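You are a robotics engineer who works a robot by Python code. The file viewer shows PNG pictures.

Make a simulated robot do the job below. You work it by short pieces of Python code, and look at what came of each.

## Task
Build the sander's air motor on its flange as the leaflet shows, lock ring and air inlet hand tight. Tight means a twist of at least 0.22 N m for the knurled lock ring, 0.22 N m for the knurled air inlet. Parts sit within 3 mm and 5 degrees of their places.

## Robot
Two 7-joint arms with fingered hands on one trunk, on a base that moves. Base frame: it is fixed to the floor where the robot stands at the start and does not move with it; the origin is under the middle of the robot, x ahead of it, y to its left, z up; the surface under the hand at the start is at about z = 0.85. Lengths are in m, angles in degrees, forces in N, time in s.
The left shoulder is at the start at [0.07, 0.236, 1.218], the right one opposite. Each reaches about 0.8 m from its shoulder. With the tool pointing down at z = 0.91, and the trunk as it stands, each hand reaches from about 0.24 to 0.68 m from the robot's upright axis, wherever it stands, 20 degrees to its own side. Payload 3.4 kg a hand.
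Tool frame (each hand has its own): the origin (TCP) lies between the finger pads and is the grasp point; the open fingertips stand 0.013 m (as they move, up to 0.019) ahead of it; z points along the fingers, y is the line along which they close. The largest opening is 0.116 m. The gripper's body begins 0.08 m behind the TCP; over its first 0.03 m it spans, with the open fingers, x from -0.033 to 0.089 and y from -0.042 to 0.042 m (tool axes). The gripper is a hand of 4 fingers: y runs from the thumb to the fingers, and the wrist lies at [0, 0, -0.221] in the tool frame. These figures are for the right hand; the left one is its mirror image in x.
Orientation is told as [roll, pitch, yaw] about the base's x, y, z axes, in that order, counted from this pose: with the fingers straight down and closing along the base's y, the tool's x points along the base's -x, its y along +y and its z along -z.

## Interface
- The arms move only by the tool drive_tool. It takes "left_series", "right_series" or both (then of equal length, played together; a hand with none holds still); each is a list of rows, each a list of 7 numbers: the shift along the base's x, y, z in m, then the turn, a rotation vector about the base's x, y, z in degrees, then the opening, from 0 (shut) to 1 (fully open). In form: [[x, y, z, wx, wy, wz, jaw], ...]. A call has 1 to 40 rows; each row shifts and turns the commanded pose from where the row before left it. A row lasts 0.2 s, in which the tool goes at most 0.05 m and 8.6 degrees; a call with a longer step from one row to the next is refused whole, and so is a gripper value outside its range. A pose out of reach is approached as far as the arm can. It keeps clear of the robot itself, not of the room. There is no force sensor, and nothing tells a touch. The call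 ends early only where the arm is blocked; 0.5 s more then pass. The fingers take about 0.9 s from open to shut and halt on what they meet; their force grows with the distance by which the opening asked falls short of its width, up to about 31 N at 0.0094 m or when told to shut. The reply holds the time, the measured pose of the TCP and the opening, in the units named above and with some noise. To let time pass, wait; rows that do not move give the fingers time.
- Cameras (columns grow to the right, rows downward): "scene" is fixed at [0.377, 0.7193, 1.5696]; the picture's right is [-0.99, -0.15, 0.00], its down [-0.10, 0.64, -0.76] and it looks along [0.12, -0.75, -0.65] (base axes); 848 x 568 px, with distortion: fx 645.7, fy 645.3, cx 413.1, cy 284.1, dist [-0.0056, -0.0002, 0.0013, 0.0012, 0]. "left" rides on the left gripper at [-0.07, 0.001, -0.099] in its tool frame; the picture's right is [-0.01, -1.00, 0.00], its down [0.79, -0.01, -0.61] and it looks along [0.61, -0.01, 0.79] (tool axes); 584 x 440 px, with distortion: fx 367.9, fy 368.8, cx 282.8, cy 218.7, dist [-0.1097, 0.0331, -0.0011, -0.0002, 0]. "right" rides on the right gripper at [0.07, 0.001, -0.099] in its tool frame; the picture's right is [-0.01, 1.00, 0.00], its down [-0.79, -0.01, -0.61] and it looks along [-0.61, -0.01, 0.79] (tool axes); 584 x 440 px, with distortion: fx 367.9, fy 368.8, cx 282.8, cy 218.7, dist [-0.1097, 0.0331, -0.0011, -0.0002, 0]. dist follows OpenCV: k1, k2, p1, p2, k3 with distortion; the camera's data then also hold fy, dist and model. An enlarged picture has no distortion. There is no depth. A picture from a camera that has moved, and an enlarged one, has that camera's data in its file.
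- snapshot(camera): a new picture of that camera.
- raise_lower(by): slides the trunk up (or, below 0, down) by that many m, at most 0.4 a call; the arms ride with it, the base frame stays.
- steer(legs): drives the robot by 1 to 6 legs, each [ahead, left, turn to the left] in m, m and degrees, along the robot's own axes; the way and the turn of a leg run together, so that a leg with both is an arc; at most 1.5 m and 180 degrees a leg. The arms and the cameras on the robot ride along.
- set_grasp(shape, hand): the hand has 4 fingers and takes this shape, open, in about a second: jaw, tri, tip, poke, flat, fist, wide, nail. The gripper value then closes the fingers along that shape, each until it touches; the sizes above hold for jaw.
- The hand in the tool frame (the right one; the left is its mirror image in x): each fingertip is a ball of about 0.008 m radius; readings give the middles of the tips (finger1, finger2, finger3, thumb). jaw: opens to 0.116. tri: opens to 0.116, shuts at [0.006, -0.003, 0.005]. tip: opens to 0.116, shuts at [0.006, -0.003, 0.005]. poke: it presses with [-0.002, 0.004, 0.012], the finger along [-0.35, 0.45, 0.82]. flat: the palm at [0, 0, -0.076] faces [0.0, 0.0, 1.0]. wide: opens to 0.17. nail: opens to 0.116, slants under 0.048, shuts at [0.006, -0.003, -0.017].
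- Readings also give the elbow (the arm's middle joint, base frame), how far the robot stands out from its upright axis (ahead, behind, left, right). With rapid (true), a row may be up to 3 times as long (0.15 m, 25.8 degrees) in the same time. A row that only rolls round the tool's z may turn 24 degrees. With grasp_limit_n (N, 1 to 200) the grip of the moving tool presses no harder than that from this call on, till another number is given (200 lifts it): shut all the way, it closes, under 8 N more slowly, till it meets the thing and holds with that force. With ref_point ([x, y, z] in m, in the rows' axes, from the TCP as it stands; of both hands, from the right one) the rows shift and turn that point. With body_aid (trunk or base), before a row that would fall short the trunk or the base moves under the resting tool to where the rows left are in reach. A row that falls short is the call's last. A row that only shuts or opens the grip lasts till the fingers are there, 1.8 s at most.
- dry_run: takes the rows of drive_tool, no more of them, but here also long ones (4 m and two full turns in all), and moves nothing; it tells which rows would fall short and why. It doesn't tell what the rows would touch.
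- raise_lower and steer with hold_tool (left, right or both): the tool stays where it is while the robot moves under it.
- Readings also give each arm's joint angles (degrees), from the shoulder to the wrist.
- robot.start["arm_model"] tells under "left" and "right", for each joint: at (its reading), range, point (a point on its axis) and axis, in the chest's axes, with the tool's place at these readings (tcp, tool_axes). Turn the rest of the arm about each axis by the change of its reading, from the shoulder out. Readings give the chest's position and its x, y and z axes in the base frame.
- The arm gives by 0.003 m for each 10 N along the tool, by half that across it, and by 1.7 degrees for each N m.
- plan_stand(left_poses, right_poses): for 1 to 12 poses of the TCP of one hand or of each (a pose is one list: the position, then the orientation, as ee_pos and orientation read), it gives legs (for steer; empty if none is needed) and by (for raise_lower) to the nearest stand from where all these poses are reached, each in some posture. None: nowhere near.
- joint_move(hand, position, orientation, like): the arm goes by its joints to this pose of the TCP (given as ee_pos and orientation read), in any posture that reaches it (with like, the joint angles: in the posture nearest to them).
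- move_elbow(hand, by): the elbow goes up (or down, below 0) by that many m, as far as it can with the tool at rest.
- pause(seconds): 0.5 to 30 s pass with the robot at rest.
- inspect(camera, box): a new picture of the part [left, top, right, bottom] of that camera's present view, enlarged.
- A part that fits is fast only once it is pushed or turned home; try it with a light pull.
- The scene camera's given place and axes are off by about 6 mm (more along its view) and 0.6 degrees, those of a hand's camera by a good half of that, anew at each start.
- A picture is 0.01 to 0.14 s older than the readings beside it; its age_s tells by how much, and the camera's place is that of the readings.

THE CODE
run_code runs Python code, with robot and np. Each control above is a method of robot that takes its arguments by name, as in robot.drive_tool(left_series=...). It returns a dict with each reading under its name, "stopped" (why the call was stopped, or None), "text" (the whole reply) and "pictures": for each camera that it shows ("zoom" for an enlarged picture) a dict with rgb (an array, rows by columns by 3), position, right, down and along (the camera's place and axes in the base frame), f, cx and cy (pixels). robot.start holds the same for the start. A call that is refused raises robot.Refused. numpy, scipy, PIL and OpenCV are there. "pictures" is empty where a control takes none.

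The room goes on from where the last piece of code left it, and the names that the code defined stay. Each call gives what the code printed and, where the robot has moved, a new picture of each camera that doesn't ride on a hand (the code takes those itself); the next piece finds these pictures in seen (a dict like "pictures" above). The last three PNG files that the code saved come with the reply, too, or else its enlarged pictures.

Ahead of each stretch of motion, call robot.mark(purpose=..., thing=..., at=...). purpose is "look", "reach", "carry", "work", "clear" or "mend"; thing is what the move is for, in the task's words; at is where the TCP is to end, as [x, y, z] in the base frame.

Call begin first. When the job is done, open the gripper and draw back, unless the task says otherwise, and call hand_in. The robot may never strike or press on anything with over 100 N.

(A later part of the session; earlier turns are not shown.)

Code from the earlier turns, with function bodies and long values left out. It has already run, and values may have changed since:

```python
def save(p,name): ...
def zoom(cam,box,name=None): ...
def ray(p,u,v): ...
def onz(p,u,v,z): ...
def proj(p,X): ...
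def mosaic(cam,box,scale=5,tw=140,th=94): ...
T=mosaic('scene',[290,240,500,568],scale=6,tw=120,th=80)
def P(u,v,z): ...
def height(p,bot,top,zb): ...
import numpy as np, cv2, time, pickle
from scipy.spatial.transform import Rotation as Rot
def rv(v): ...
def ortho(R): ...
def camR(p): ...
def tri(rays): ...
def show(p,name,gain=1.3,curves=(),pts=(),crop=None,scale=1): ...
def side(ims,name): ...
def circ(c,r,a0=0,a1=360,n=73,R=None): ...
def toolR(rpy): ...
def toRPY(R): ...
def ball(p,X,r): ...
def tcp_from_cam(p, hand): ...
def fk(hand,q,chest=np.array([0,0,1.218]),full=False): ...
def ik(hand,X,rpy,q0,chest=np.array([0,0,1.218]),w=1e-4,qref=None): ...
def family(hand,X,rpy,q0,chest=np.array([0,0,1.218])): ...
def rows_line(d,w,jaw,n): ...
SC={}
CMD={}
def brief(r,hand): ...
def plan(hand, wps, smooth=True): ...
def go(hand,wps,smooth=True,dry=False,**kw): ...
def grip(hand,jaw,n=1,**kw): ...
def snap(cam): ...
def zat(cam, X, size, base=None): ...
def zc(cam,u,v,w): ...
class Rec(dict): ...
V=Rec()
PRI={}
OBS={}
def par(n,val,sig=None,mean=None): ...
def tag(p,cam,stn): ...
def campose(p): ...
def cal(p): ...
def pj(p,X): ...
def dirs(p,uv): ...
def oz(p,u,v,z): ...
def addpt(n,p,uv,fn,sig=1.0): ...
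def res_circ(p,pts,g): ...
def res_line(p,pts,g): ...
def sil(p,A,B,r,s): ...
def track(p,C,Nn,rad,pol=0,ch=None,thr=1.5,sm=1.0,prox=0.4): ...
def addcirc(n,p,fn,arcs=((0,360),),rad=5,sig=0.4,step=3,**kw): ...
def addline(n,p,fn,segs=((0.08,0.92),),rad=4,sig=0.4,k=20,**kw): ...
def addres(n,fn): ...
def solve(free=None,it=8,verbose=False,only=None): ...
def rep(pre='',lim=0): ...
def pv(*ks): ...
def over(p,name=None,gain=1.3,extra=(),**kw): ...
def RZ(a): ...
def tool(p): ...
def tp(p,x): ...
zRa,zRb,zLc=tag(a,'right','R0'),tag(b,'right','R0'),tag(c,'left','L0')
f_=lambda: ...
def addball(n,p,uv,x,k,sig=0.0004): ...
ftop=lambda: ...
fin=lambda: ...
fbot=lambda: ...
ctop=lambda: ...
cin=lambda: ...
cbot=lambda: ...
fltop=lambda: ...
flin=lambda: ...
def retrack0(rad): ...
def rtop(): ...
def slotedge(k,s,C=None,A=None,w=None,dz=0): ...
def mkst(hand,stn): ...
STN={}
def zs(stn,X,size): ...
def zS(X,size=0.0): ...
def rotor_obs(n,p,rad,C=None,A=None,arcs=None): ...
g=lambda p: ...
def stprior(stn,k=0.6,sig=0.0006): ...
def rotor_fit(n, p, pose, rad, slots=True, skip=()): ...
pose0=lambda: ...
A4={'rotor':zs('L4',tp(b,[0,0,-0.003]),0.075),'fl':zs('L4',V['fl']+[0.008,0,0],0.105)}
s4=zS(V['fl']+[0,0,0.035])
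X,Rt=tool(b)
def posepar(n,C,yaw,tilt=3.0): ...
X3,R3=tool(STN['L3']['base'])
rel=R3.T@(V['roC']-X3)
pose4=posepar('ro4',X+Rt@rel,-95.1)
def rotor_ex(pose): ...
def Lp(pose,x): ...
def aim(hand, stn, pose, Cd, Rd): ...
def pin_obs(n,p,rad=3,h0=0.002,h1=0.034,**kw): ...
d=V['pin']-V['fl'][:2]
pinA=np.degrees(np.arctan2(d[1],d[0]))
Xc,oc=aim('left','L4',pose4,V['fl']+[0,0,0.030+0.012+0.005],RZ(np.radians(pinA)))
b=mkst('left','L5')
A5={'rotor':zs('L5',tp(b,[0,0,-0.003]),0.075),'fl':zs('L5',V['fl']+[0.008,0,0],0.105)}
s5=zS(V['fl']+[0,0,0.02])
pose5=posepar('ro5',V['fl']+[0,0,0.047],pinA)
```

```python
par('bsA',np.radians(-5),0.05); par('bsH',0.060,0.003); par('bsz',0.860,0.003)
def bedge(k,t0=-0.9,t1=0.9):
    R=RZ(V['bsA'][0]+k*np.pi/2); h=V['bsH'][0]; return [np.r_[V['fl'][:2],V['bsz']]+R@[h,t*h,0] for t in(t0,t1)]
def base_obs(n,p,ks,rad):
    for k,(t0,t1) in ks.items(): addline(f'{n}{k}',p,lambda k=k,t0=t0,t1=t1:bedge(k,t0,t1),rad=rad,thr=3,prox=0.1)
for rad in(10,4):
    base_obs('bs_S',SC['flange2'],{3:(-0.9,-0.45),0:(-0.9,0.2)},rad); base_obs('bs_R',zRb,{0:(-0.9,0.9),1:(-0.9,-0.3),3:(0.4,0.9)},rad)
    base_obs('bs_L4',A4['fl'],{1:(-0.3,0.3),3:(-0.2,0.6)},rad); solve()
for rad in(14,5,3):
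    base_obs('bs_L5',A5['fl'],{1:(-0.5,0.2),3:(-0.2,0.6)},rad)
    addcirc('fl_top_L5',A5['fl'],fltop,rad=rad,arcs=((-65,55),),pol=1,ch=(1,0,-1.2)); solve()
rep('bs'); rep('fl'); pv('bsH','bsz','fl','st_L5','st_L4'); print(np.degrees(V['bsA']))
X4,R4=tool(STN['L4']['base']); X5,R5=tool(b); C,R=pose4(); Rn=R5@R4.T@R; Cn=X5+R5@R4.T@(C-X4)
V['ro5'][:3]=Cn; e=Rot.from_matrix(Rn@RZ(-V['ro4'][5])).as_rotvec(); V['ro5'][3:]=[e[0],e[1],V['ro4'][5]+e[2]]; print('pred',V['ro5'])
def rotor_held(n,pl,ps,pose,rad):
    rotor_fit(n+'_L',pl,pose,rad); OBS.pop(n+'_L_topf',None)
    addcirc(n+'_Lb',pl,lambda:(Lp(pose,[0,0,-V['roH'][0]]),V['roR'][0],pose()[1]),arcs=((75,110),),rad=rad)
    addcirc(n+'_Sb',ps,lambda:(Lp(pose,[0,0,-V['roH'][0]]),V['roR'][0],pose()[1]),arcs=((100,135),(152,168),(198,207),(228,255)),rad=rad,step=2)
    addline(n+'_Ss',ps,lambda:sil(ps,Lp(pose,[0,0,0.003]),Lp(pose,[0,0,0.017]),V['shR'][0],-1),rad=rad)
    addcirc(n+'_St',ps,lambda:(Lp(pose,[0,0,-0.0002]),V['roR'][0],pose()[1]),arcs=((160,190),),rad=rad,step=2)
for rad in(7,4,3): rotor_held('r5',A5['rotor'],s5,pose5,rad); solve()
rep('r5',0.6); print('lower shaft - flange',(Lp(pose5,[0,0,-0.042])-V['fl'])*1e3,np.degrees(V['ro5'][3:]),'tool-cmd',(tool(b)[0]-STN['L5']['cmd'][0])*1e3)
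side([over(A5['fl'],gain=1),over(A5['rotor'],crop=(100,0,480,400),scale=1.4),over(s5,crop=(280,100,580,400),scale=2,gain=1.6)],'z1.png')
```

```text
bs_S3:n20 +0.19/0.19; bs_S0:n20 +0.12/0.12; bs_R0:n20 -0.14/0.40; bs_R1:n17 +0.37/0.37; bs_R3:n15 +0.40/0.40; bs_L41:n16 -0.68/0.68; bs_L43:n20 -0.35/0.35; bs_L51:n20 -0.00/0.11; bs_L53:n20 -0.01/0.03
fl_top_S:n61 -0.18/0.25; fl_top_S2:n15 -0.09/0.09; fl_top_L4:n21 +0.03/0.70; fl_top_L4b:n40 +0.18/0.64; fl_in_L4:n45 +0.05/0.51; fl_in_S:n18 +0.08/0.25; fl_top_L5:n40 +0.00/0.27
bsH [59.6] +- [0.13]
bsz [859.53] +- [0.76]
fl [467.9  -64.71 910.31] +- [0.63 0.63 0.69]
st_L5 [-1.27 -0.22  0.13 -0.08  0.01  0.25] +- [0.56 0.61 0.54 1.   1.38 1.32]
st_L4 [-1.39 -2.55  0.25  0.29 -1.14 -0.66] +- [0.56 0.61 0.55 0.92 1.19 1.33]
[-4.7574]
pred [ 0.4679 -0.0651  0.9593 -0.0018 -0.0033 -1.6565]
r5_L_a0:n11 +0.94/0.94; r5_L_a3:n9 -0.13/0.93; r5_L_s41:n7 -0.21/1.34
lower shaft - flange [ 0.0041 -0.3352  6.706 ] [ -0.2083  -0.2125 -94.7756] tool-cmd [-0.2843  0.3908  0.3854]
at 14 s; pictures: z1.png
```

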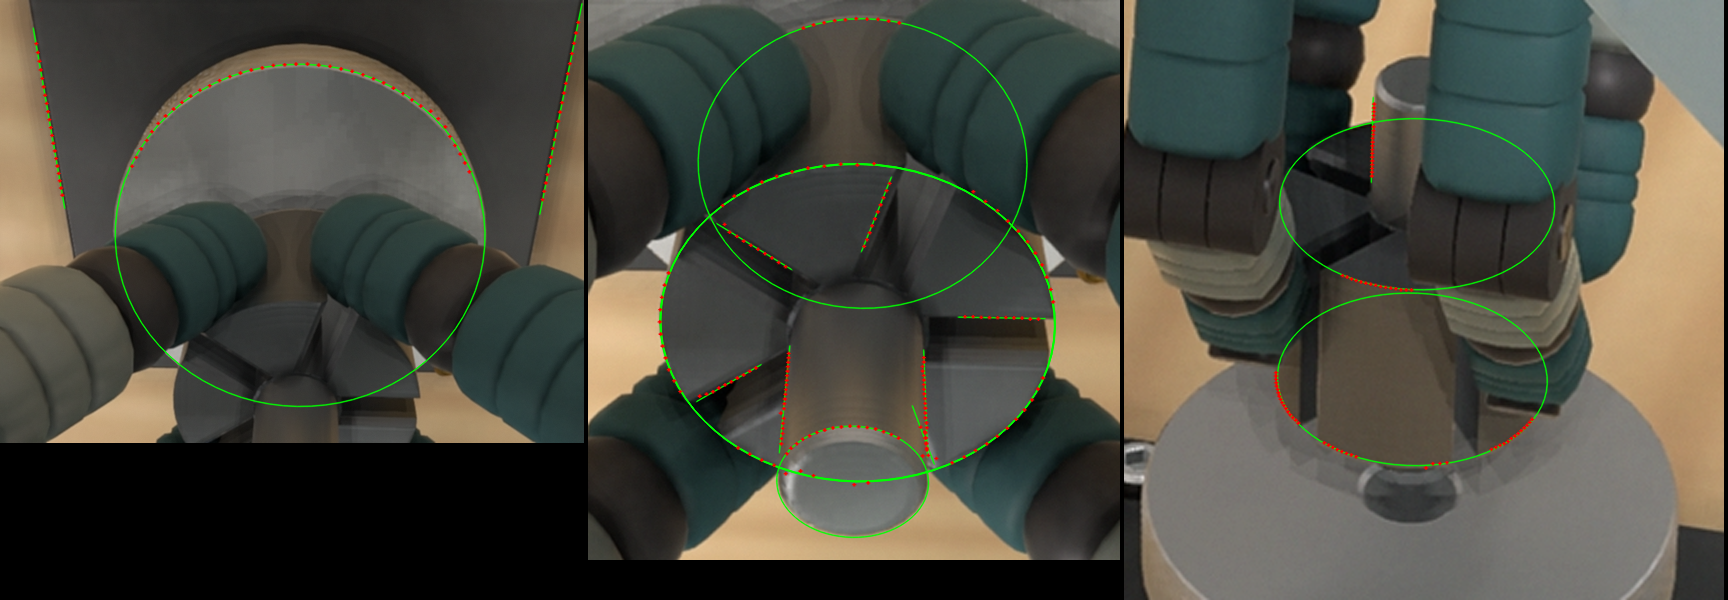

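```python
Xc,oc=aim('left','L5',pose5,V['fl']+[0,0,0.030],RZ(np.radians(pinA))); print(Xc,oc)
r=go('left',[(Xc+[0,0,0.015],oc,0,0.004),(Xc,oc,0,0.004)])
b=mkst('left','L6'); stprior('L6',0.7,0.0012)
A6={'rotor':zs('L6',tp(b,[0,0,-0.003]),0.075),'fl':zs('L6',V['fl']+[0.008,0,0],0.125)}
s6=zS(V['fl']+[0,0,0.02])
pose6=posepar('ro6',V['fl']+[0,0,0.030],pinA)
for rad in(12,5,3):
    base_obs('bs_L6',A6['fl'],{1:(-0.3,0.4),3:(-0.2,0.6)},rad)
    addcirc('fl_top_L6',A6['fl'],fltop,rad=rad,arcs=((-50,40),),pol=1,ch=(1,0,-1.2)); solve(free=['st_L6'])
for rad in(7,4,3): rotor_held('r6',A6['rotor'],s6,pose6,rad); solve(free=['st_L6','ro6'])
print('rotor top - flange',(V['ro6'][:3]-V['fl'])*1e3,np.degrees(V['ro6'][3:]),'tool-cmd',(tool(b)[0]-STN['L6']['cmd'][0])*1e3)
side([over(A6['fl'],gain=1),over(A6['rotor'],crop=(100,0,480,400),scale=1.4),over(s6,crop=(280,130,580,430),scale=2,gain=1.6)],'z1.png')
```

```text
[ 0.4679 -0.0649  0.9335] [ 1.4043  0.5193 -5.2311]
t 16.0 stop None left pos [0.4673, -0.0648, 0.9345] ori [1.6, 0.5, -5.1] gap 0.0124 q [81.9, 0.2, -90.2, 71.3, -97.9, 88.7, -23.8]
   cmd [ 0.4679 -0.0649  0.9335] [ 1.4043  0.5193 -5.2311] 0.0 meas-cmd mm [-0.6  0.1  1. ] tips [[-0.0192, 0.0117, 0.0038], [0.0194, 0.0134, 0.0041], [0.0187, -0.0137, 0.0037], [-0.0203, -0.0093, 0.0036]]
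rotor top - flange [-0.1096  0.0383 30.7044] [  0.2399  -0.3668 -95.259 ] tool-cmd [-0.6251  0.4973  1.0213]
at 16 s; pictures: scene, z1.png
```

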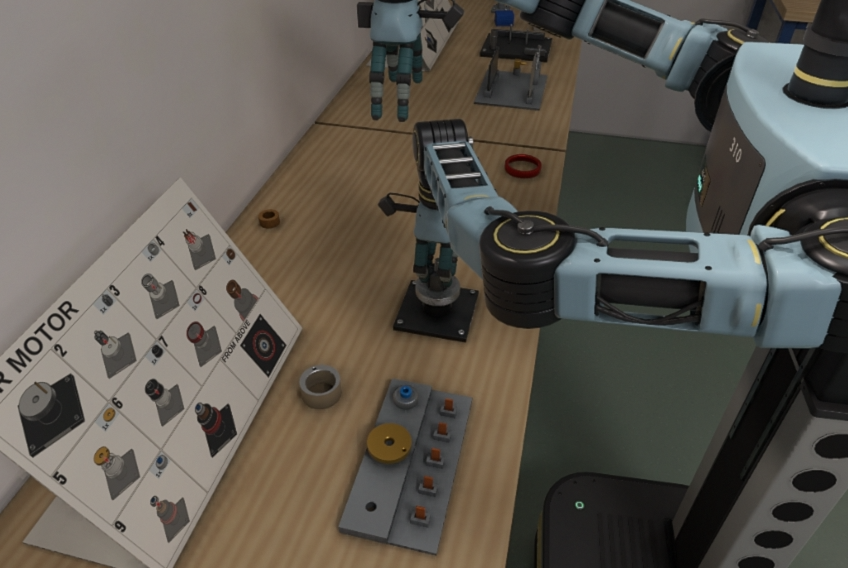

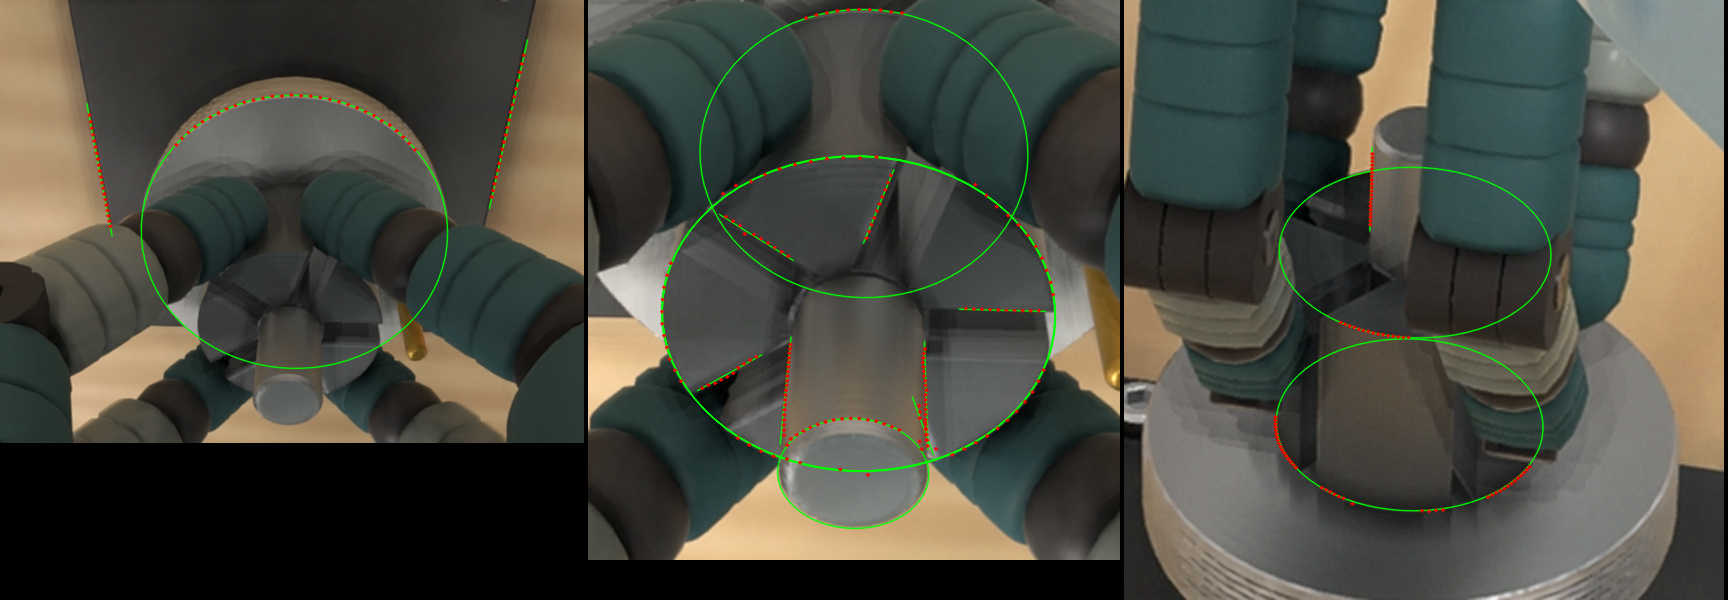

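```python
solve()
d=V['cylh'][:2]-V['cyc']; cyA=np.degrees(np.arctan2(d[1],d[0])); print('cyl',V['cyc'],V['cylh'],cyA,np.linalg.norm(d))
d=V['pin']-V['fl'][:2]; pinA=np.degrees(np.arctan2(d[1],d[0])); print(pinA,np.linalg.norm(d))
ycy=cyA+90
p0=CMD['left'][0].copy()
robot.mark(purpose='clear',thing='rotor',at=list(p0+[0,0,0.05]))
r=go('left',[(p0,None,0.36,0.01),(p0+[0,0,0.001],None,0.36,0.002),(p0+[0,0,0.05],None,0.42,0.025)])
robot.mark(purpose='reach',thing='cylinder',at=[*V['cyc'],0.875])
w=[(p0+[0.02,0.03,0.062],0,0.5,0.04),([V['cyc'][0]-0.02,V['cyc'][1]-0.02,0.98],ycy,0.6,0.04),([*V['cyc'],0.94],ycy,0.6,0.03)]
go('left',w,dry=True); r=go('left',w)
b=mkst('left','L7'); stprior('L7',0.7,0.001)
A7={'cyl':zs('L7',np.r_[V['cyc'],0.872],0.10)}
s7=zS(V['fl']+[0,0,0.02])
side([show(b,None,1),over(A7['cyl'],gain=1,extra=[circ(*ctop()),circ(*cin()),circ(V['cylh'],0.003)]),over(s7,crop=(280,130,580,430),scale=1.8,gain=1.6,extra=rotor_ex(lambda:(V['fl']+[0,0,0.030],RZ(np.radians(pinA)))))],'z1.png')
```

```text
cyl [0.6113 0.135 ] [0.6249 0.1154 0.88  ] -55.318415786584836 0.02376401355021284
-95.12566943997304 0.02381423172155149
t 18.4 stop None left pos [0.4672, -0.0654, 0.9839] ori [1.6, 0.5, -5.0] gap 0.0482 q [86.4, 0.5, -86.9, 72.6, -94.7, 93.4, -23.1]
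   cmd [ 0.4679 -0.0649  0.9835] [ 1.4043  0.5193 -5.2311] 0.42 meas-cmd mm [-0.7 -0.5  0.4] tips [[-0.0185, 0.0319, 0.0043], [0.0192, 0.0319, 0.0048], [0.0191, -0.0315, 0.0039], [-0.0174, -0.0326, 0.005]]
9 rows: every row is in reach
t 21.1 stop None left pos [0.6114, 0.1361, 0.9397] ori [0.0, 0.2, 34.7] gap 0.0681 q [82.9, 15.2, -86.3, 48.9, -96.4, 86.7, -21.6]
   cmd [0.6113 0.135  0.94  ] [ 0.      0.     34.6816] 0.6 meas-cmd mm [ 0.1  1.1 -0.3] tips [[-0.0184, 0.0421, 0.0035], [0.0189, 0.0421, 0.0052], [0.0186, -0.0427, 0.0042], [-0.0178, -0.0416, 0.006]]
at 21 s; pictures: scene, z1.png
```

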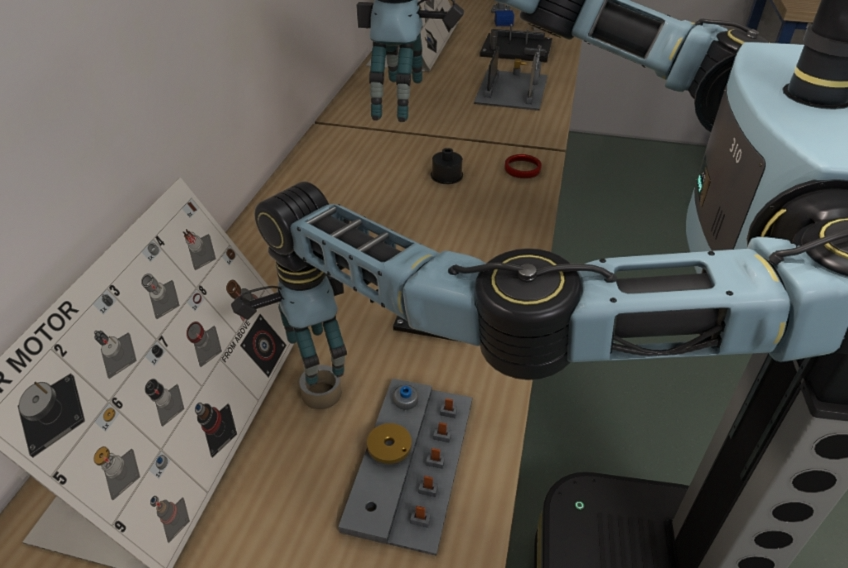

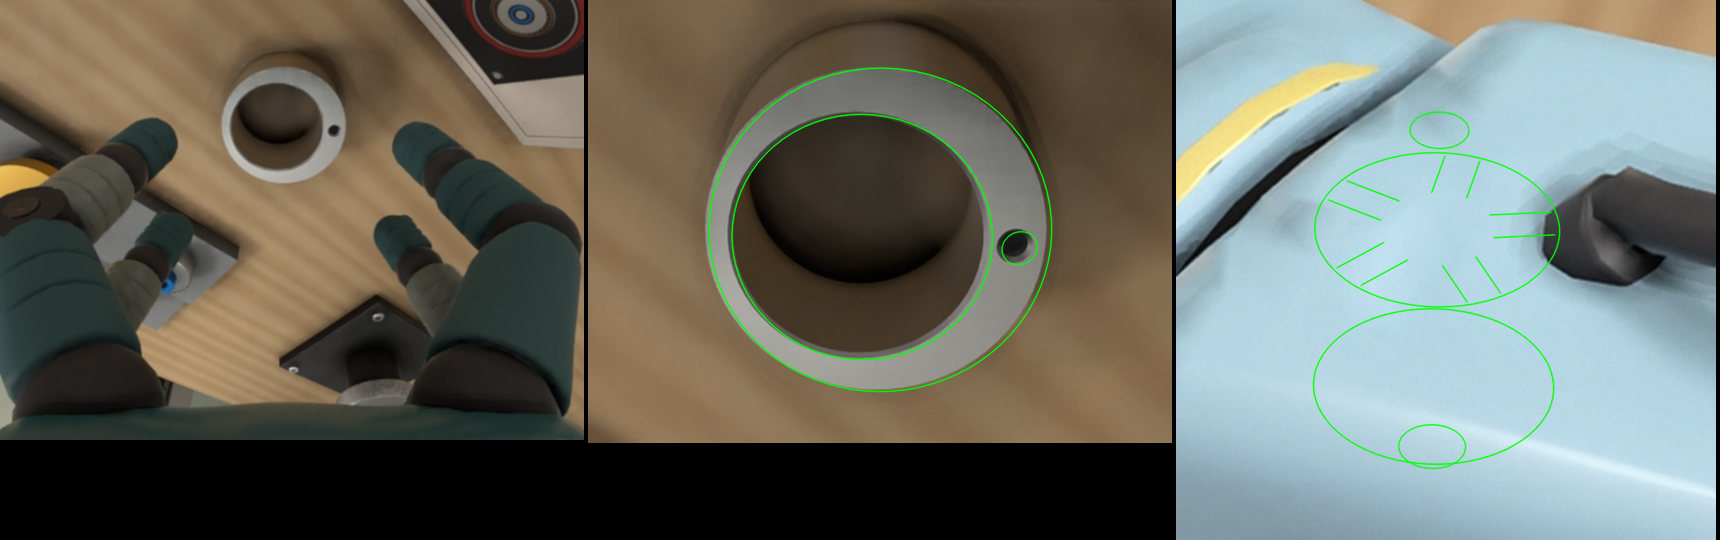

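```python
par('cyhr',0.003,0.0005); par('cyb',0.0213,0.001)
for rad in(8,3,2):
    addcirc('cy_top_L7',A7['cyl'],ctop,rad=rad,pol=-1); addcirc('cy_in_L7',A7['cyl'],cin,rad=rad,pol=1,arcs=((-60,130),))
    if rad<8:
        addcirc('cy_h_L7',A7['cyl'],lambda:(V['cylh'],V['cyhr'][0]),rad=rad,pol=1,step=12)
        addcirc('cy_b_L7',A7['cyl'],lambda:(np.r_[V['cyi'],V['cylh'][2]-0.0008],V['cyb'][0]),rad=rad,pol=1,arcs=((160,270),))
    solve()
rep('cy'); pv('cyc','cyi','cyR','cyr','cyb','cyhr','cylh','zt','st_L7','m_left')
d=V['cylh'][:2]-V['cyc']; cyA=np.degrees(np.arctan2(d[1],d[0])); e=V['cyi']-V['cyc']; print(cyA,np.linalg.norm(d),np.degrees(np.arctan2(-e[1],-e[0])),np.linalg.norm(e))
off=tool(b)[0]-STN['L7']['cmd'][0]; print('true-cmd',off*1e3)
over(A7['cyl'],'z1.png',gain=1)
```

```text
cy_top_S:n120 +0.23/0.23; cy_top_R0:n120 -0.04/0.12; cy_in_S:n50 -0.19/0.28; cy_in_R0:n46 -0.07/0.18; cy_bot_S:n36 -0.00/0.08; cy_top_L7:n120 -0.03/0.06; cy_in_L7:n63 +0.04/0.07; cy_h_L7:n30 -0.00/0.05; cy_b_L7:n36 +0.01/0.03
cyc [611.18 134.89] +- [0.51 0.49]
cyi [609.49 137.38] +- [0.51 0.49]
cyR [29.] +- [0.06]
cyr [22.19] +- [0.05]
cyb [21.46] +- [0.07]
cyhr [3.07] +- [0.03]
cylh [624.8  115.39 880.04] +- [0.52 0.5  0.69]
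zt [849.92] +- [0.72]
st_L7 [ 0.25 -0.65  0.7  -0.26 -0.2  -0.12] +- [0.46 0.49 0.5  1.31 1.32 1.37]
m_left [-0.18  1.18 -1.79 -0.66  2.53 -2.94] +- [0.27 0.41 0.53 1.08 1.22 1.32]
-55.07632334739206 0.023783693321977436 -55.81972449733638 0.0030134890942161187
true-cmd [ 0.7173  0.5905 -0.1743]
at 21 s; pictures: z1.png
```

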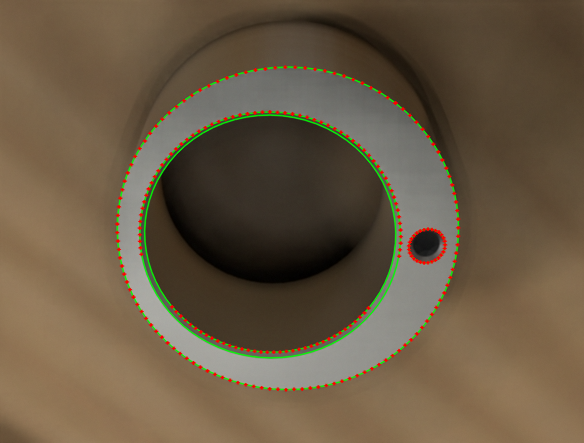

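```python
g=np.r_[V['cyc'],0.876]-off*[1,1,0]
r=go('left',[(g,ycy,0.52,0.02)])
r=grip('left',0.0,grasp_limit_n=20)
b=mkst('left','L8'); stprior('L8',0.7,0.001)
A8={'cyl':zs('L8',np.r_[V['cyc'],0.872],0.10)}
side([show(b,None,1),over(A8['cyl'],gain=1,extra=[circ(*ctop()),circ(*cin()),circ(V['cylh'],0.003)])],'z1.png')
```

```text
t 22.7 stop None left pos [0.6093, 0.1351, 0.8758] ori [0.0, 0.2, 34.7] gap 0.06 q [77.2, 12.2, -88.1, 43.0, -98.0, 80.2, -24.0]
   cmd [0.6105 0.1343 0.876 ] [ 0.      0.     34.6816] 0.52 meas-cmd mm [-1.2  0.8 -0.2] tips [[-0.0182, 0.0377, 0.0049], [0.0185, 0.0387, 0.0048], [0.0192, -0.0381, 0.0037], [-0.0173, -0.0386, 0.0058]]
t 24.1 stop None left pos [0.6103, 0.1337, 0.8754] ori [0.1, 0.2, 34.7] gap 0.0418 q [77.1, 12.2, -88.1, 43.1, -98.1, 80.1, -23.9]
   cmd [0.6105 0.1343 0.876 ] [ 0.      0.     34.6816] 0.0 meas-cmd mm [-0.2 -0.6 -0.6] tips [[-0.0194, 0.0295, 0.0042], [0.0189, 0.0282, 0.0051], [0.0194, -0.0277, 0.0046], [-0.0186, -0.0281, 0.0038]]
at 24 s; pictures: scene, z1.png
```

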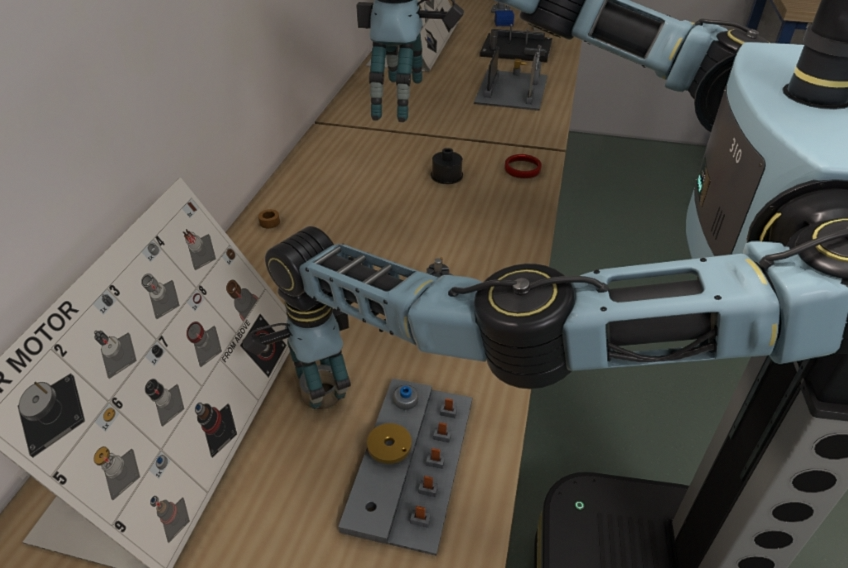

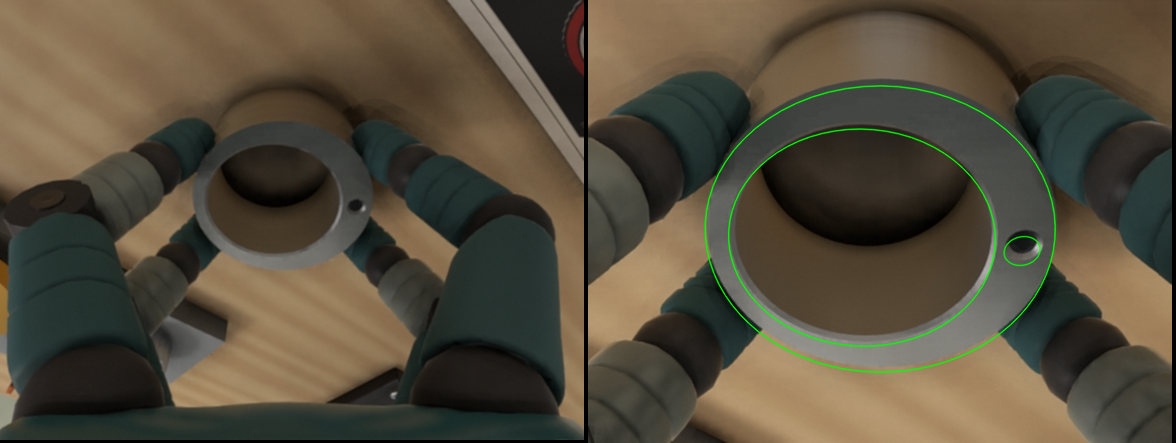

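```python
robot.mark(purpose='carry',thing='cylinder',at=[*V['fl'][:2],0.9365])
ypl=ycy+(pinA-cyA)
w=[(g+[0,0,0.03],ycy,0,0.02),([0.585,0.095,0.975],ycy-8,0,0.04),([0.50,-0.02,1.008],ypl+5,0,0.04),([*V['fl'][:2],1.0],ypl,0,0.03)]
r=go('left',w)
b=mkst('left','L9'); stprior('L9',0.7,0.001)
A9={'cyl':zs('L9',tp(b,[0,0,0.004]),0.10),'fl':zs('L9',V['fl']+[0.008,0,0],0.135)}
s9=zS(V['fl']+[0,0,0.045])
X9,R9=tool(b)
pose9=posepar('cy9',X9+[0,0,0.004],pinA)
def cyl_ex(pose):
    C,R=pose(); return [circ(C,0.029,R=R),circ(C+R@[-0.003,0,0],0.0222,R=R),circ(C+R@[0.0238,0,0],0.00307,R=R),circ(C+R@[0,0,-0.03],0.029,R=R)]
rfin=lambda:(V['fl']+[0,0,0.030],RZ(np.radians(pinA)))
side([over(A9['fl'],gain=1,extra=[circ(*fltop())]),over(A9['cyl'],gain=1,extra=cyl_ex(pose9)),over(s9,crop=(250,20,600,520),scale=1.3,gain=1.6,extra=cyl_ex(pose9)+rotor_ex(rfin))],'z1.png')
```

```text
t 27.5 stop None left pos [0.4659, -0.0638, 1.0003] ori [0.4, -0.1, -5.4] gap 0.0417 q [87.9, 1.9, -85.7, 74.7, -93.6, 93.6, -22.8]
   cmd [ 0.4679 -0.0648  1.    ] [ 0.      0.     -5.3678] 0.0 meas-cmd mm [-2.   1.   0.3] tips [[-0.0194, 0.0295, 0.0042], [0.0185, 0.0279, 0.0035], [0.0194, -0.0277, 0.0046], [-0.0186, -0.0281, 0.0038]]
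at 27 s; pictures: scene, z1.png
```

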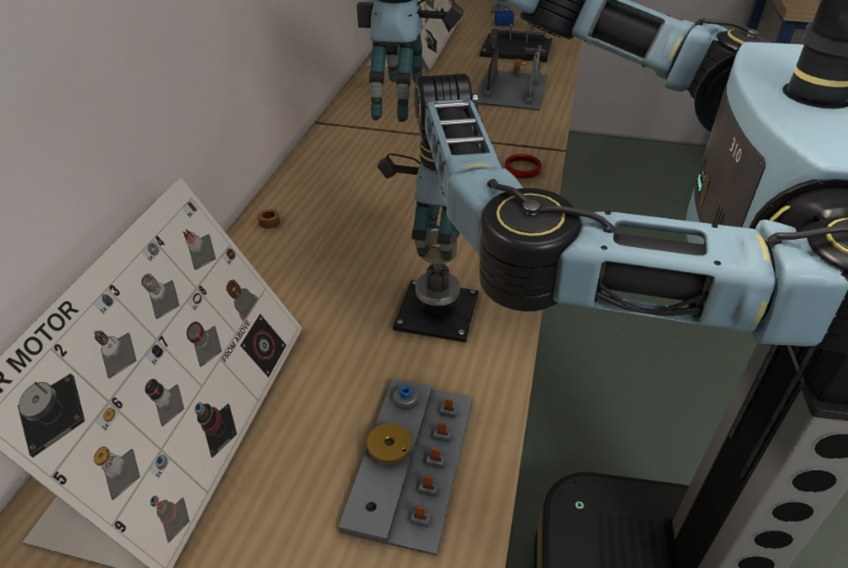

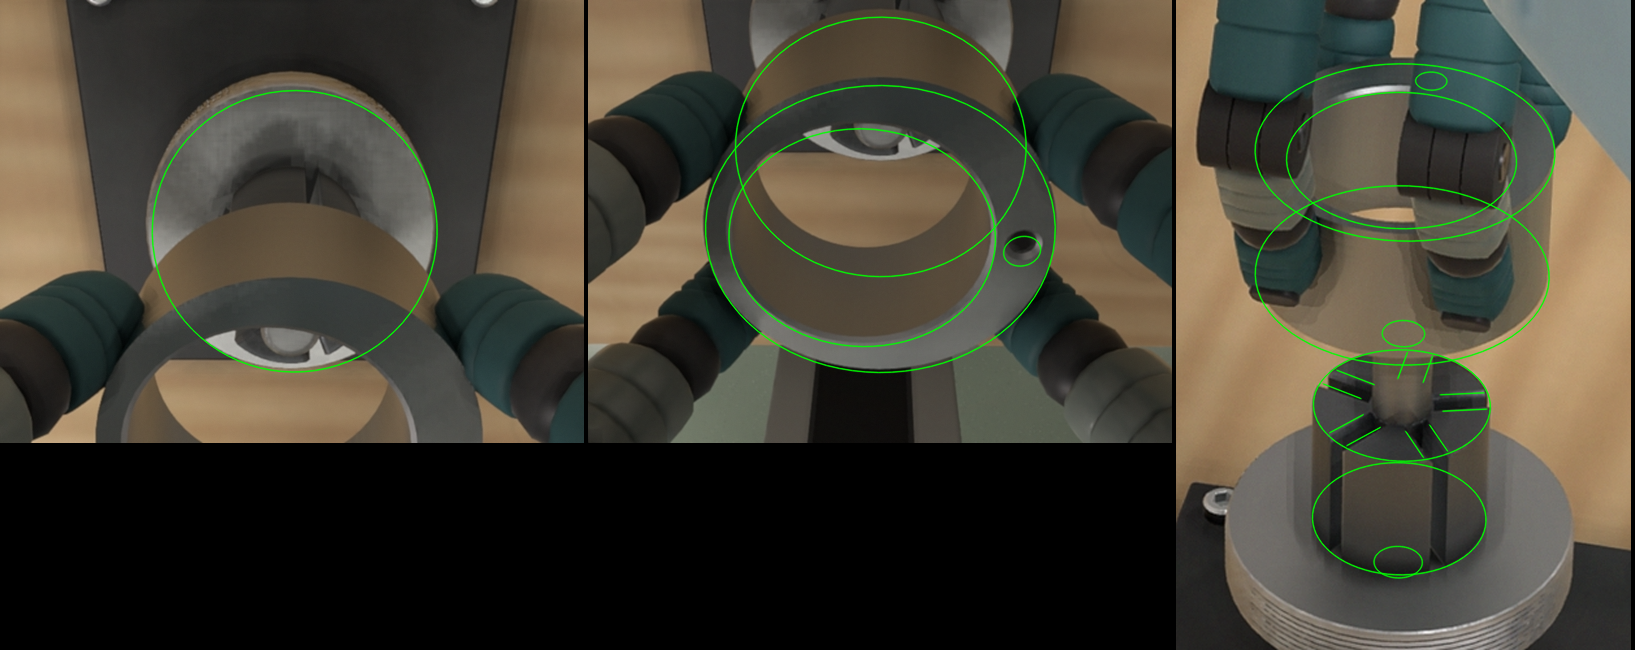

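```python
def flange_st(stn,p,arcs=((-60,50),),ks={1:(-0.5,0.6),3:(-0.5,0.6)},rads=(12,5,3)):
    for rad in rads:
        base_obs('bs_'+stn+'_',p,ks,rad); addcirc('fl_top_'+stn,p,fltop,rad=rad,arcs=arcs,pol=1,ch=(1,0,-1.2)); solve(free=['st_'+stn])
def cyl_held(n,pl,ps,pose,rad,sarcs=((100,260),)):
    F=lambda x,r:(lambda:(Lp(pose,x),r,pose()[1]))
    addcirc(n+'_t',pl,F([0,0,0],0.0290),rad=rad,arcs=((55,125),(-115,-65),(-12,12),(168,192)))
    addcirc(n+'_i',pl,F([-0.003,0,0],0.0222),rad=rad,arcs=((20,160),),pol=-1,ch=(1,0,-1.2))
    addcirc(n+'_ib',pl,F([-0.003,0,-0.0008],0.02146),rad=min(rad,3),arcs=((-150,-30),),pol=-1,ch=(1,0,-1.2))
    addcirc(n+'_h',pl,F([0.0238,0,0],0.00307),rad=min(rad,4),step=12,arcs=((20,160),),pol=1)
    addcirc(n+'_h2',pl,F([0.0238,0,0],0.00307),rad=min(rad,2),step=12,arcs=((200,340),))
    addcirc(n+'_b',pl,F([0,0,-0.03],0.0290),rad=rad,arcs=((45,135),))
    if ps is not None:
        addcirc(n+'_Sb',ps,F([0,0,-0.03],0.0290),rad=rad,arcs=sarcs)
        addcirc(n+'_St',ps,F([0,0,0],0.0290),rad=rad,arcs=((168,200),))
        addline(n+'_Ss',ps,lambda:sil(ps,Lp(pose,[0,0,-0.028]),Lp(pose,[0,0,-0.006]),0.029,1),rad=rad)
flange_st('L9',A9['fl'],rads=(9,4,3))
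X9,R9=tool(b); V['cy9'][:3]=X9+[0.0008,0,0.004]
for rad in(8,4,3): cyl_held('c9',A9['cyl'],s9,pose9,rad,sarcs=((130,165),(215,280))); solve(free=['st_L9','cy9'])
def cylrep(pose,n):
    print('bottom-flange',(Lp(pose,[0,0,-0.03])-V['fl'])*1e3,'hole-pin',(Lp(pose,[0.0238,0,-0.03])[:2]-V['pin'])*1e3,np.degrees(V[n][3:]),'pinA',pinA)
rep('c9'); cylrep(pose9,'cy9'); print('tool-cmd',(tool(b)[0]-STN['L9']['cmd'][0])*1e3)
side([over(A9['fl'],gain=1),over(A9['cyl'],gain=1.3),over(s9,crop=(250,20,600,400),scale=1.6,gain=1.6)],'z1.png')
```

```text
c9_t:n35 +0.63/0.64; c9_i:n25 -0.86/1.38; c9_ib:n40 -0.47/0.47; c9_h:n8 +0.04/0.15; c9_h2:n11 +0.02/0.16; c9_b:n30 +0.07/0.31; c9_Sb:n32 +0.09/0.51; c9_St:n10 -0.04/0.37; c9_Ss:n20 -0.15/0.34
bottom-flange [ 1.0628 -0.0298 65.001 ] hole-pin [ 1.692 -0.073] [  0.0526  -1.4311 -93.603 ] pinA -95.12566943997304
tool-cmd [-0.613  -0.035   0.7039]
at 27 s; pictures: z1.png
```

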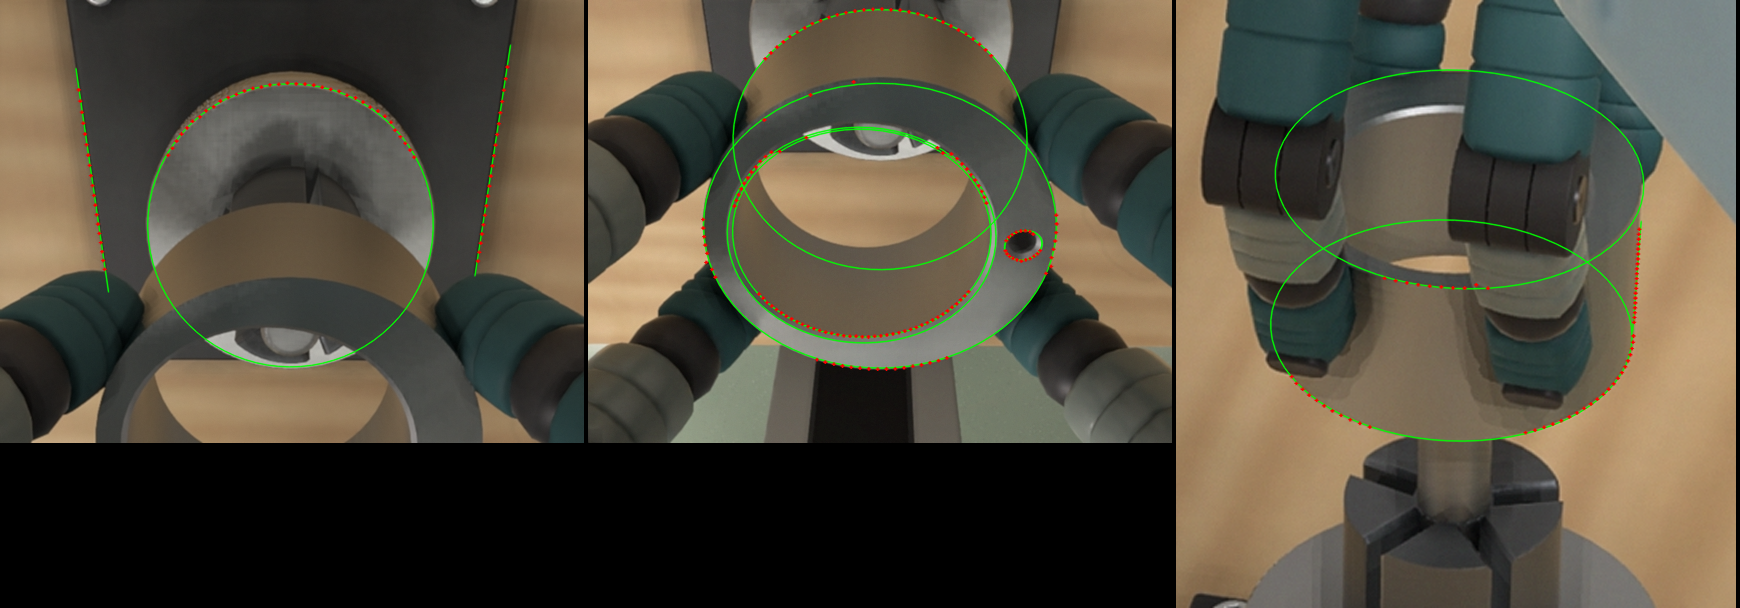

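```python
def cyl_held(n,pl,ps,pose,rad,sarcs=((100,260),)):
    F=lambda x,r:(lambda:(Lp(pose,x),r,pose()[1]))
    addcirc(n+'_t',pl,F([0,0,0],0.0290),rad=rad,arcs=((50,130),),pol=1,ch=(1,0,-1.1),thr=0.7)
    addcirc(n+'_t2',pl,F([0,0,0],0.0290),rad=rad,arcs=((-112,-68),(-12,12),(168,192)))
    addcirc(n+'_i',pl,F([-0.003,0,0],0.0222),rad=rad,arcs=((45,135),),pol=-1)
    addcirc(n+'_ib',pl,F([-0.003,0,-0.0008],0.02146),rad=min(rad,4),arcs=((-150,-30),),pol=-1,ch=(1,0,-1.2))
    addcirc(n+'_h',pl,F([0.0238,0,0],0.00307),rad=min(rad,4),step=10,arcs=((20,160),),pol=1)
    addcirc(n+'_h2',pl,F([0.0238,0,0],0.00307),rad=min(rad,2),step=10,arcs=((200,340),))
    addcirc(n+'_b',pl,F([0,0,-0.03],0.0290),rad=rad,arcs=((45,135),))
    if ps is not None:
        addcirc(n+'_Sb',ps,F([0,0,-0.03],0.0290),rad=rad,arcs=sarcs)
        addcirc(n+'_St',ps,F([0,0,0],0.0290),rad=rad,arcs=((168,200),))
        addline(n+'_Ss',ps,lambda:sil(ps,Lp(pose,[0,0,-0.028]),Lp(pose,[0,0,-0.006]),0.029,1),rad=rad)
for rad in(9,5,3): cyl_held('c9',A9['cyl'],s9,pose9,rad,sarcs=((130,165),(215,280))); solve(free=['st_L9','cy9'])
rep('c9'); cylrep(pose9,'cy9'); print('tool-cmd',(tool(b)[0]-STN['L9']['cmd'][0])*1e3)
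side([over(A9['cyl'],gain=1.3,crop=(90,0,500,400),scale=1.8),over(s9,crop=(250,20,600,400),scale=1.6,gain=1.6)],'z1.png')
```

```text
c9_t:n26 +0.65/1.47; c9_i:n27 -0.50/1.28; c9_ib:n40 -0.50/0.67; c9_h:n10 +0.13/0.31; c9_h2:n13 +0.18/0.20; c9_b:n30 -0.16/1.11; c9_Sb:n28 +1.90/1.90; c9_St:n9 -1.20/1.20; c9_Ss:n20 -0.70/0.70; c9_t2:n30 -0.17/0.58
bottom-flange [ 0.7807  0.1777 65.3699] hole-pin [0.3947 0.2449] [  2.5436  -0.7347 -96.0706] pinA -95.12566943997304
tool-cmd [-1.0932 -0.8465  0.7968]
at 27 s; pictures: z1.png
```

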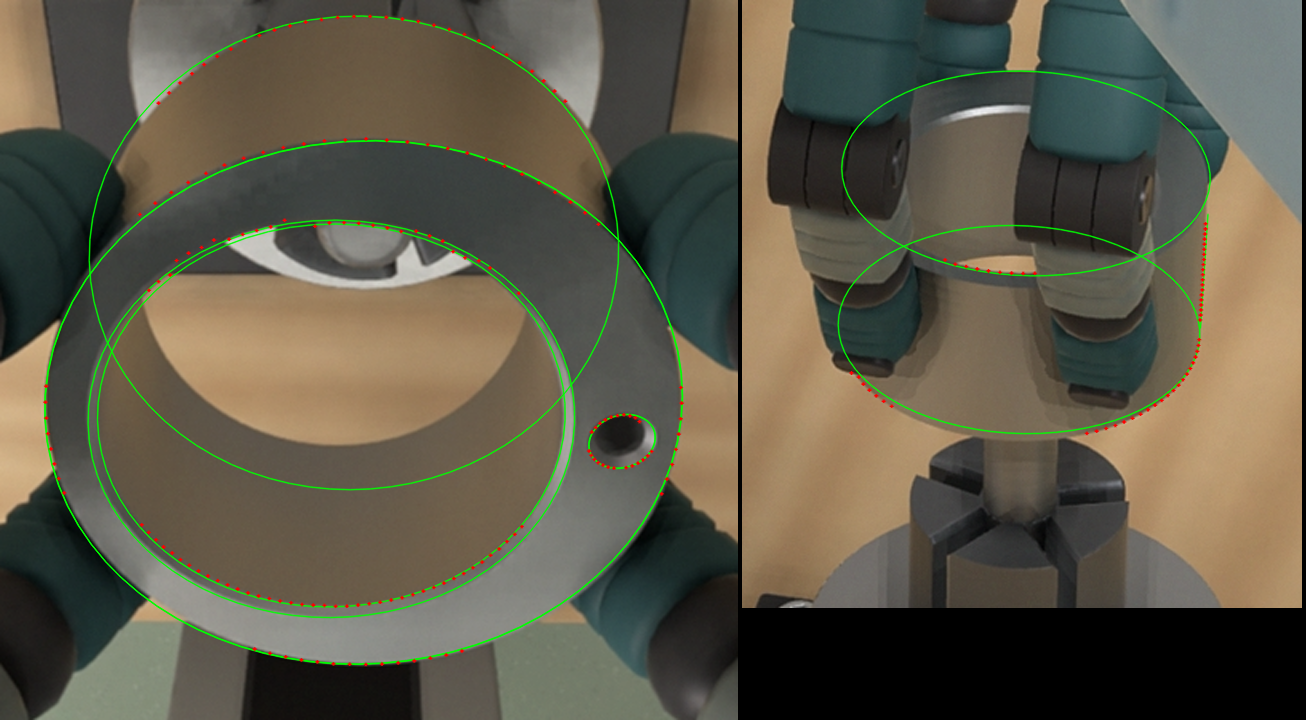

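```python
for k in('c9_Sb','c9_St','c9_Ss'): OBS.pop(k)
solve(free=['st_L9','cy9'])
for rad in(5,3,2): cyl_held('c9',A9['cyl'],None,pose9,rad); solve(free=['st_L9','cy9'])
rep('c9'); cylrep(pose9,'cy9'); print('tool-cmd',(tool(b)[0]-STN['L9']['cmd'][0])*1e3,toRPY(tool(b)[1]))
side([over(A9['cyl'],gain=1.3,crop=(90,0,500,400),scale=1.8),over(s9,crop=(250,20,600,400),scale=1.9,gain=1.6,extra=cyl_ex(pose9))],'z1.png')
```

```text
c9_t:n26 +0.42/0.42; c9_i:n27 -1.07/1.29; c9_ib:n40 -0.22/0.22; c9_h:n10 -0.27/0.27; c9_h2:n13 -0.20/0.23; c9_b:n30 -0.03/0.14; c9_t2:n30 -0.07/0.30
bottom-flange [ 0.5793  0.1085 64.5122] hole-pin [0.7366 0.0996] [  0.0291  -0.2855 -94.7401] pinA -95.12566943997304
tool-cmd [-1.0575  0.1133  0.1103] [ 0.2472 -0.0612 -5.3858]
at 27 s; pictures: z1.png
```

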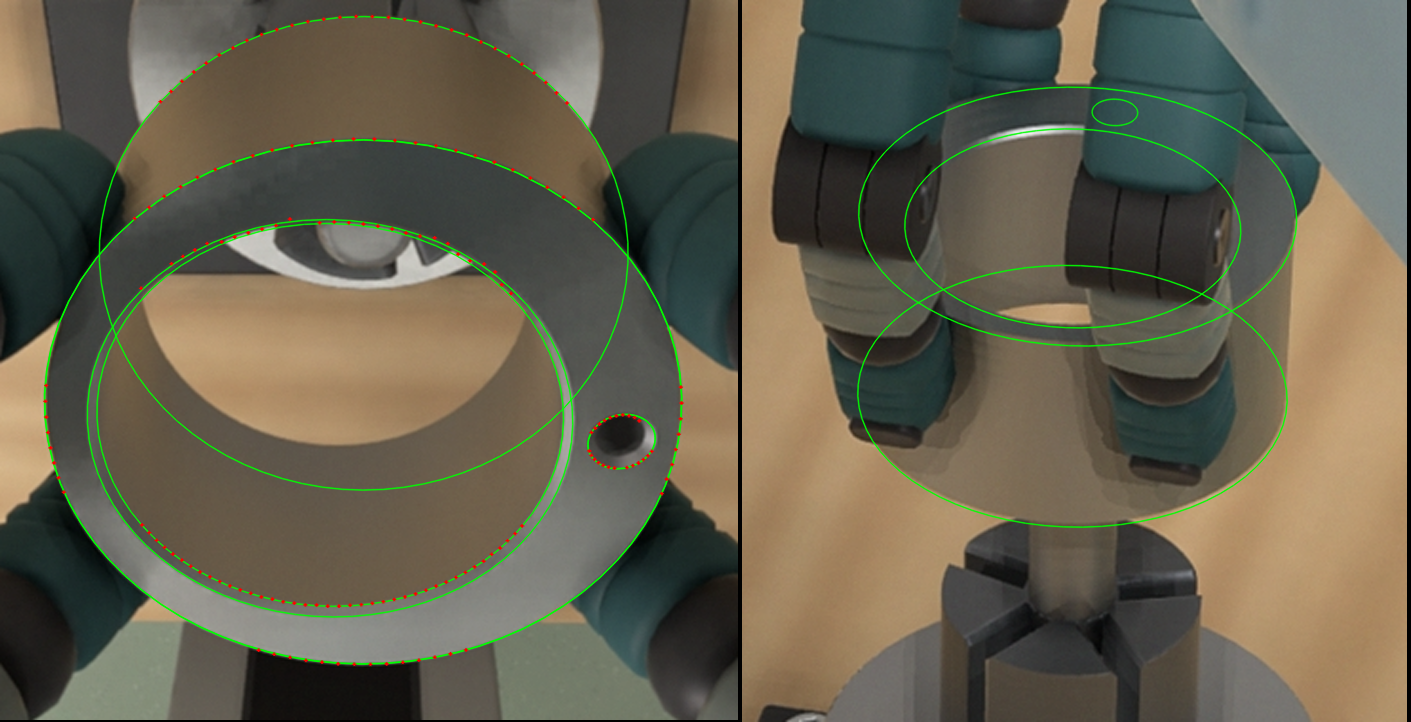

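```python
def cyl_full(n,pl,ps,pose,rads,free,sarcs=((130,165),(215,280))):
    for rad in rads:
        cyl_held(n,pl,None,pose,rad); OBS.pop(n+'_i'); solve(free=free)
    cyl_held(n,pl,ps,pose,2.5,sarcs); OBS.pop(n+'_i'); solve(free=free)
cyl_full('c9',A9['cyl'],s9,pose9,(2,),['st_L9','cy9']); cylrep(pose9,'cy9')
Xc,oc=aim('left','L9',pose9,V['fl']+[0,0,0.030+0.042],RZ(np.radians(pinA))); print(Xc,oc)
r=go('left',[(Xc,oc,0,0.01)])
b=mkst('left','L10'); stprior('L10',0.7,0.001)
A10={'cyl':zs('L10',tp(b,[0,0,0.004]),0.10),'fl':zs('L10',V['fl']+[0.008,0,0],0.135)}
s10=zS(V['fl']+[0,0,0.045])
flange_st('L10',A10['fl'],rads=(9,4,3),ks={1:(-0.5,0.3),3:(-0.3,0.6)})
def carry(n,pose,s0,s1):
    Xa,Ra=tool(STN[s0]['base']); Xb,Rb=tool(STN[s1]['base']); C,R=pose(); Q=Rb@Ra.T; Cn=Xb+Q@(C-Xa); Rn=Q@R
    z=Rn[:,2]; ax=np.cross([0,0,1],z); t=ax/max(np.linalg.norm(ax),1e-9)*np.arccos(np.clip(z[2],-1,1)); M=rv(t).T@Rn
    ps=posepar(n,Cn,np.degrees(np.arctan2(M[1,0],M[0,0]))); V[n][3:5]=t[:2]; return ps
pose10=carry('cy10',pose9,'L9','L10'); cylrep(pose10,'cy10')
cyl_full('c10',A10['cyl'],s10,pose10,(3,2),['st_L10','cy10']); rep('c10'); cylrep(pose10,'cy10'); print('tool-cmd',(tool(b)[0]-STN['L10']['cmd'][0])*1e3)
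side([over(A10['fl'],gain=1),over(A10['cyl'],gain=1.3,crop=(90,0,500,400),scale=1.4),over(s10,crop=(250,90,600,470),scale=1.5,gain=1.6)],'z1.png')
```

```text
bottom-flange [ 0.7629  0.0631 64.9552] hole-pin [0.8253 0.0625] [  0.2354  -0.0964 -94.9696] pinA -95.12566943997304
[ 0.4672 -0.0647  0.977 ] [-0.2433  0.074  -5.524 ]
t 29.0 stop None left pos [0.4669, -0.0642, 0.9775] ori [-0.1, -0.2, -5.5] gap 0.0417 q [85.7, 2.3, -87.2, 75.1, -95.1, 91.1, -22.8]
   cmd [ 0.4672 -0.0647  0.977 ] [-0.2433  0.074  -5.524 ] 0.0 meas-cmd mm [-0.3  0.5  0.5] tips [[-0.0194, 0.0295, 0.0042], [0.0185, 0.0279, 0.0035], [0.0194, -0.0277, 0.0046], [-0.0186, -0.0281, 0.0038]]
bottom-flange [ 0.0541  0.3999 41.7717] hole-pin [0.12   0.3989] [ -0.2137  -0.2232 -94.9604] pinA -95.12566943997304
c10_t:n26 +0.00/0.07; c10_t2:n30 -0.20/0.25; c10_ib:n39 -0.07/0.09; c10_h:n10 -0.33/0.33; c10_h2:n14 -0.15/0.17; c10_b:n30 -0.21/0.21; c10_Sb:n32 -0.06/0.12; c10_St:n9 +0.01/0.03; c10_Ss:n20 -0.32/0.32
bottom-flange [ 0.3334  0.4228 42.2371] hole-pin [0.4147 0.4206] [ -0.2857  -0.0534 -94.9237] pinA -95.12566943997304
tool-cmd [-0.5534  0.4927  0.7767]
at 29 s; pictures: scene, z1.png
```

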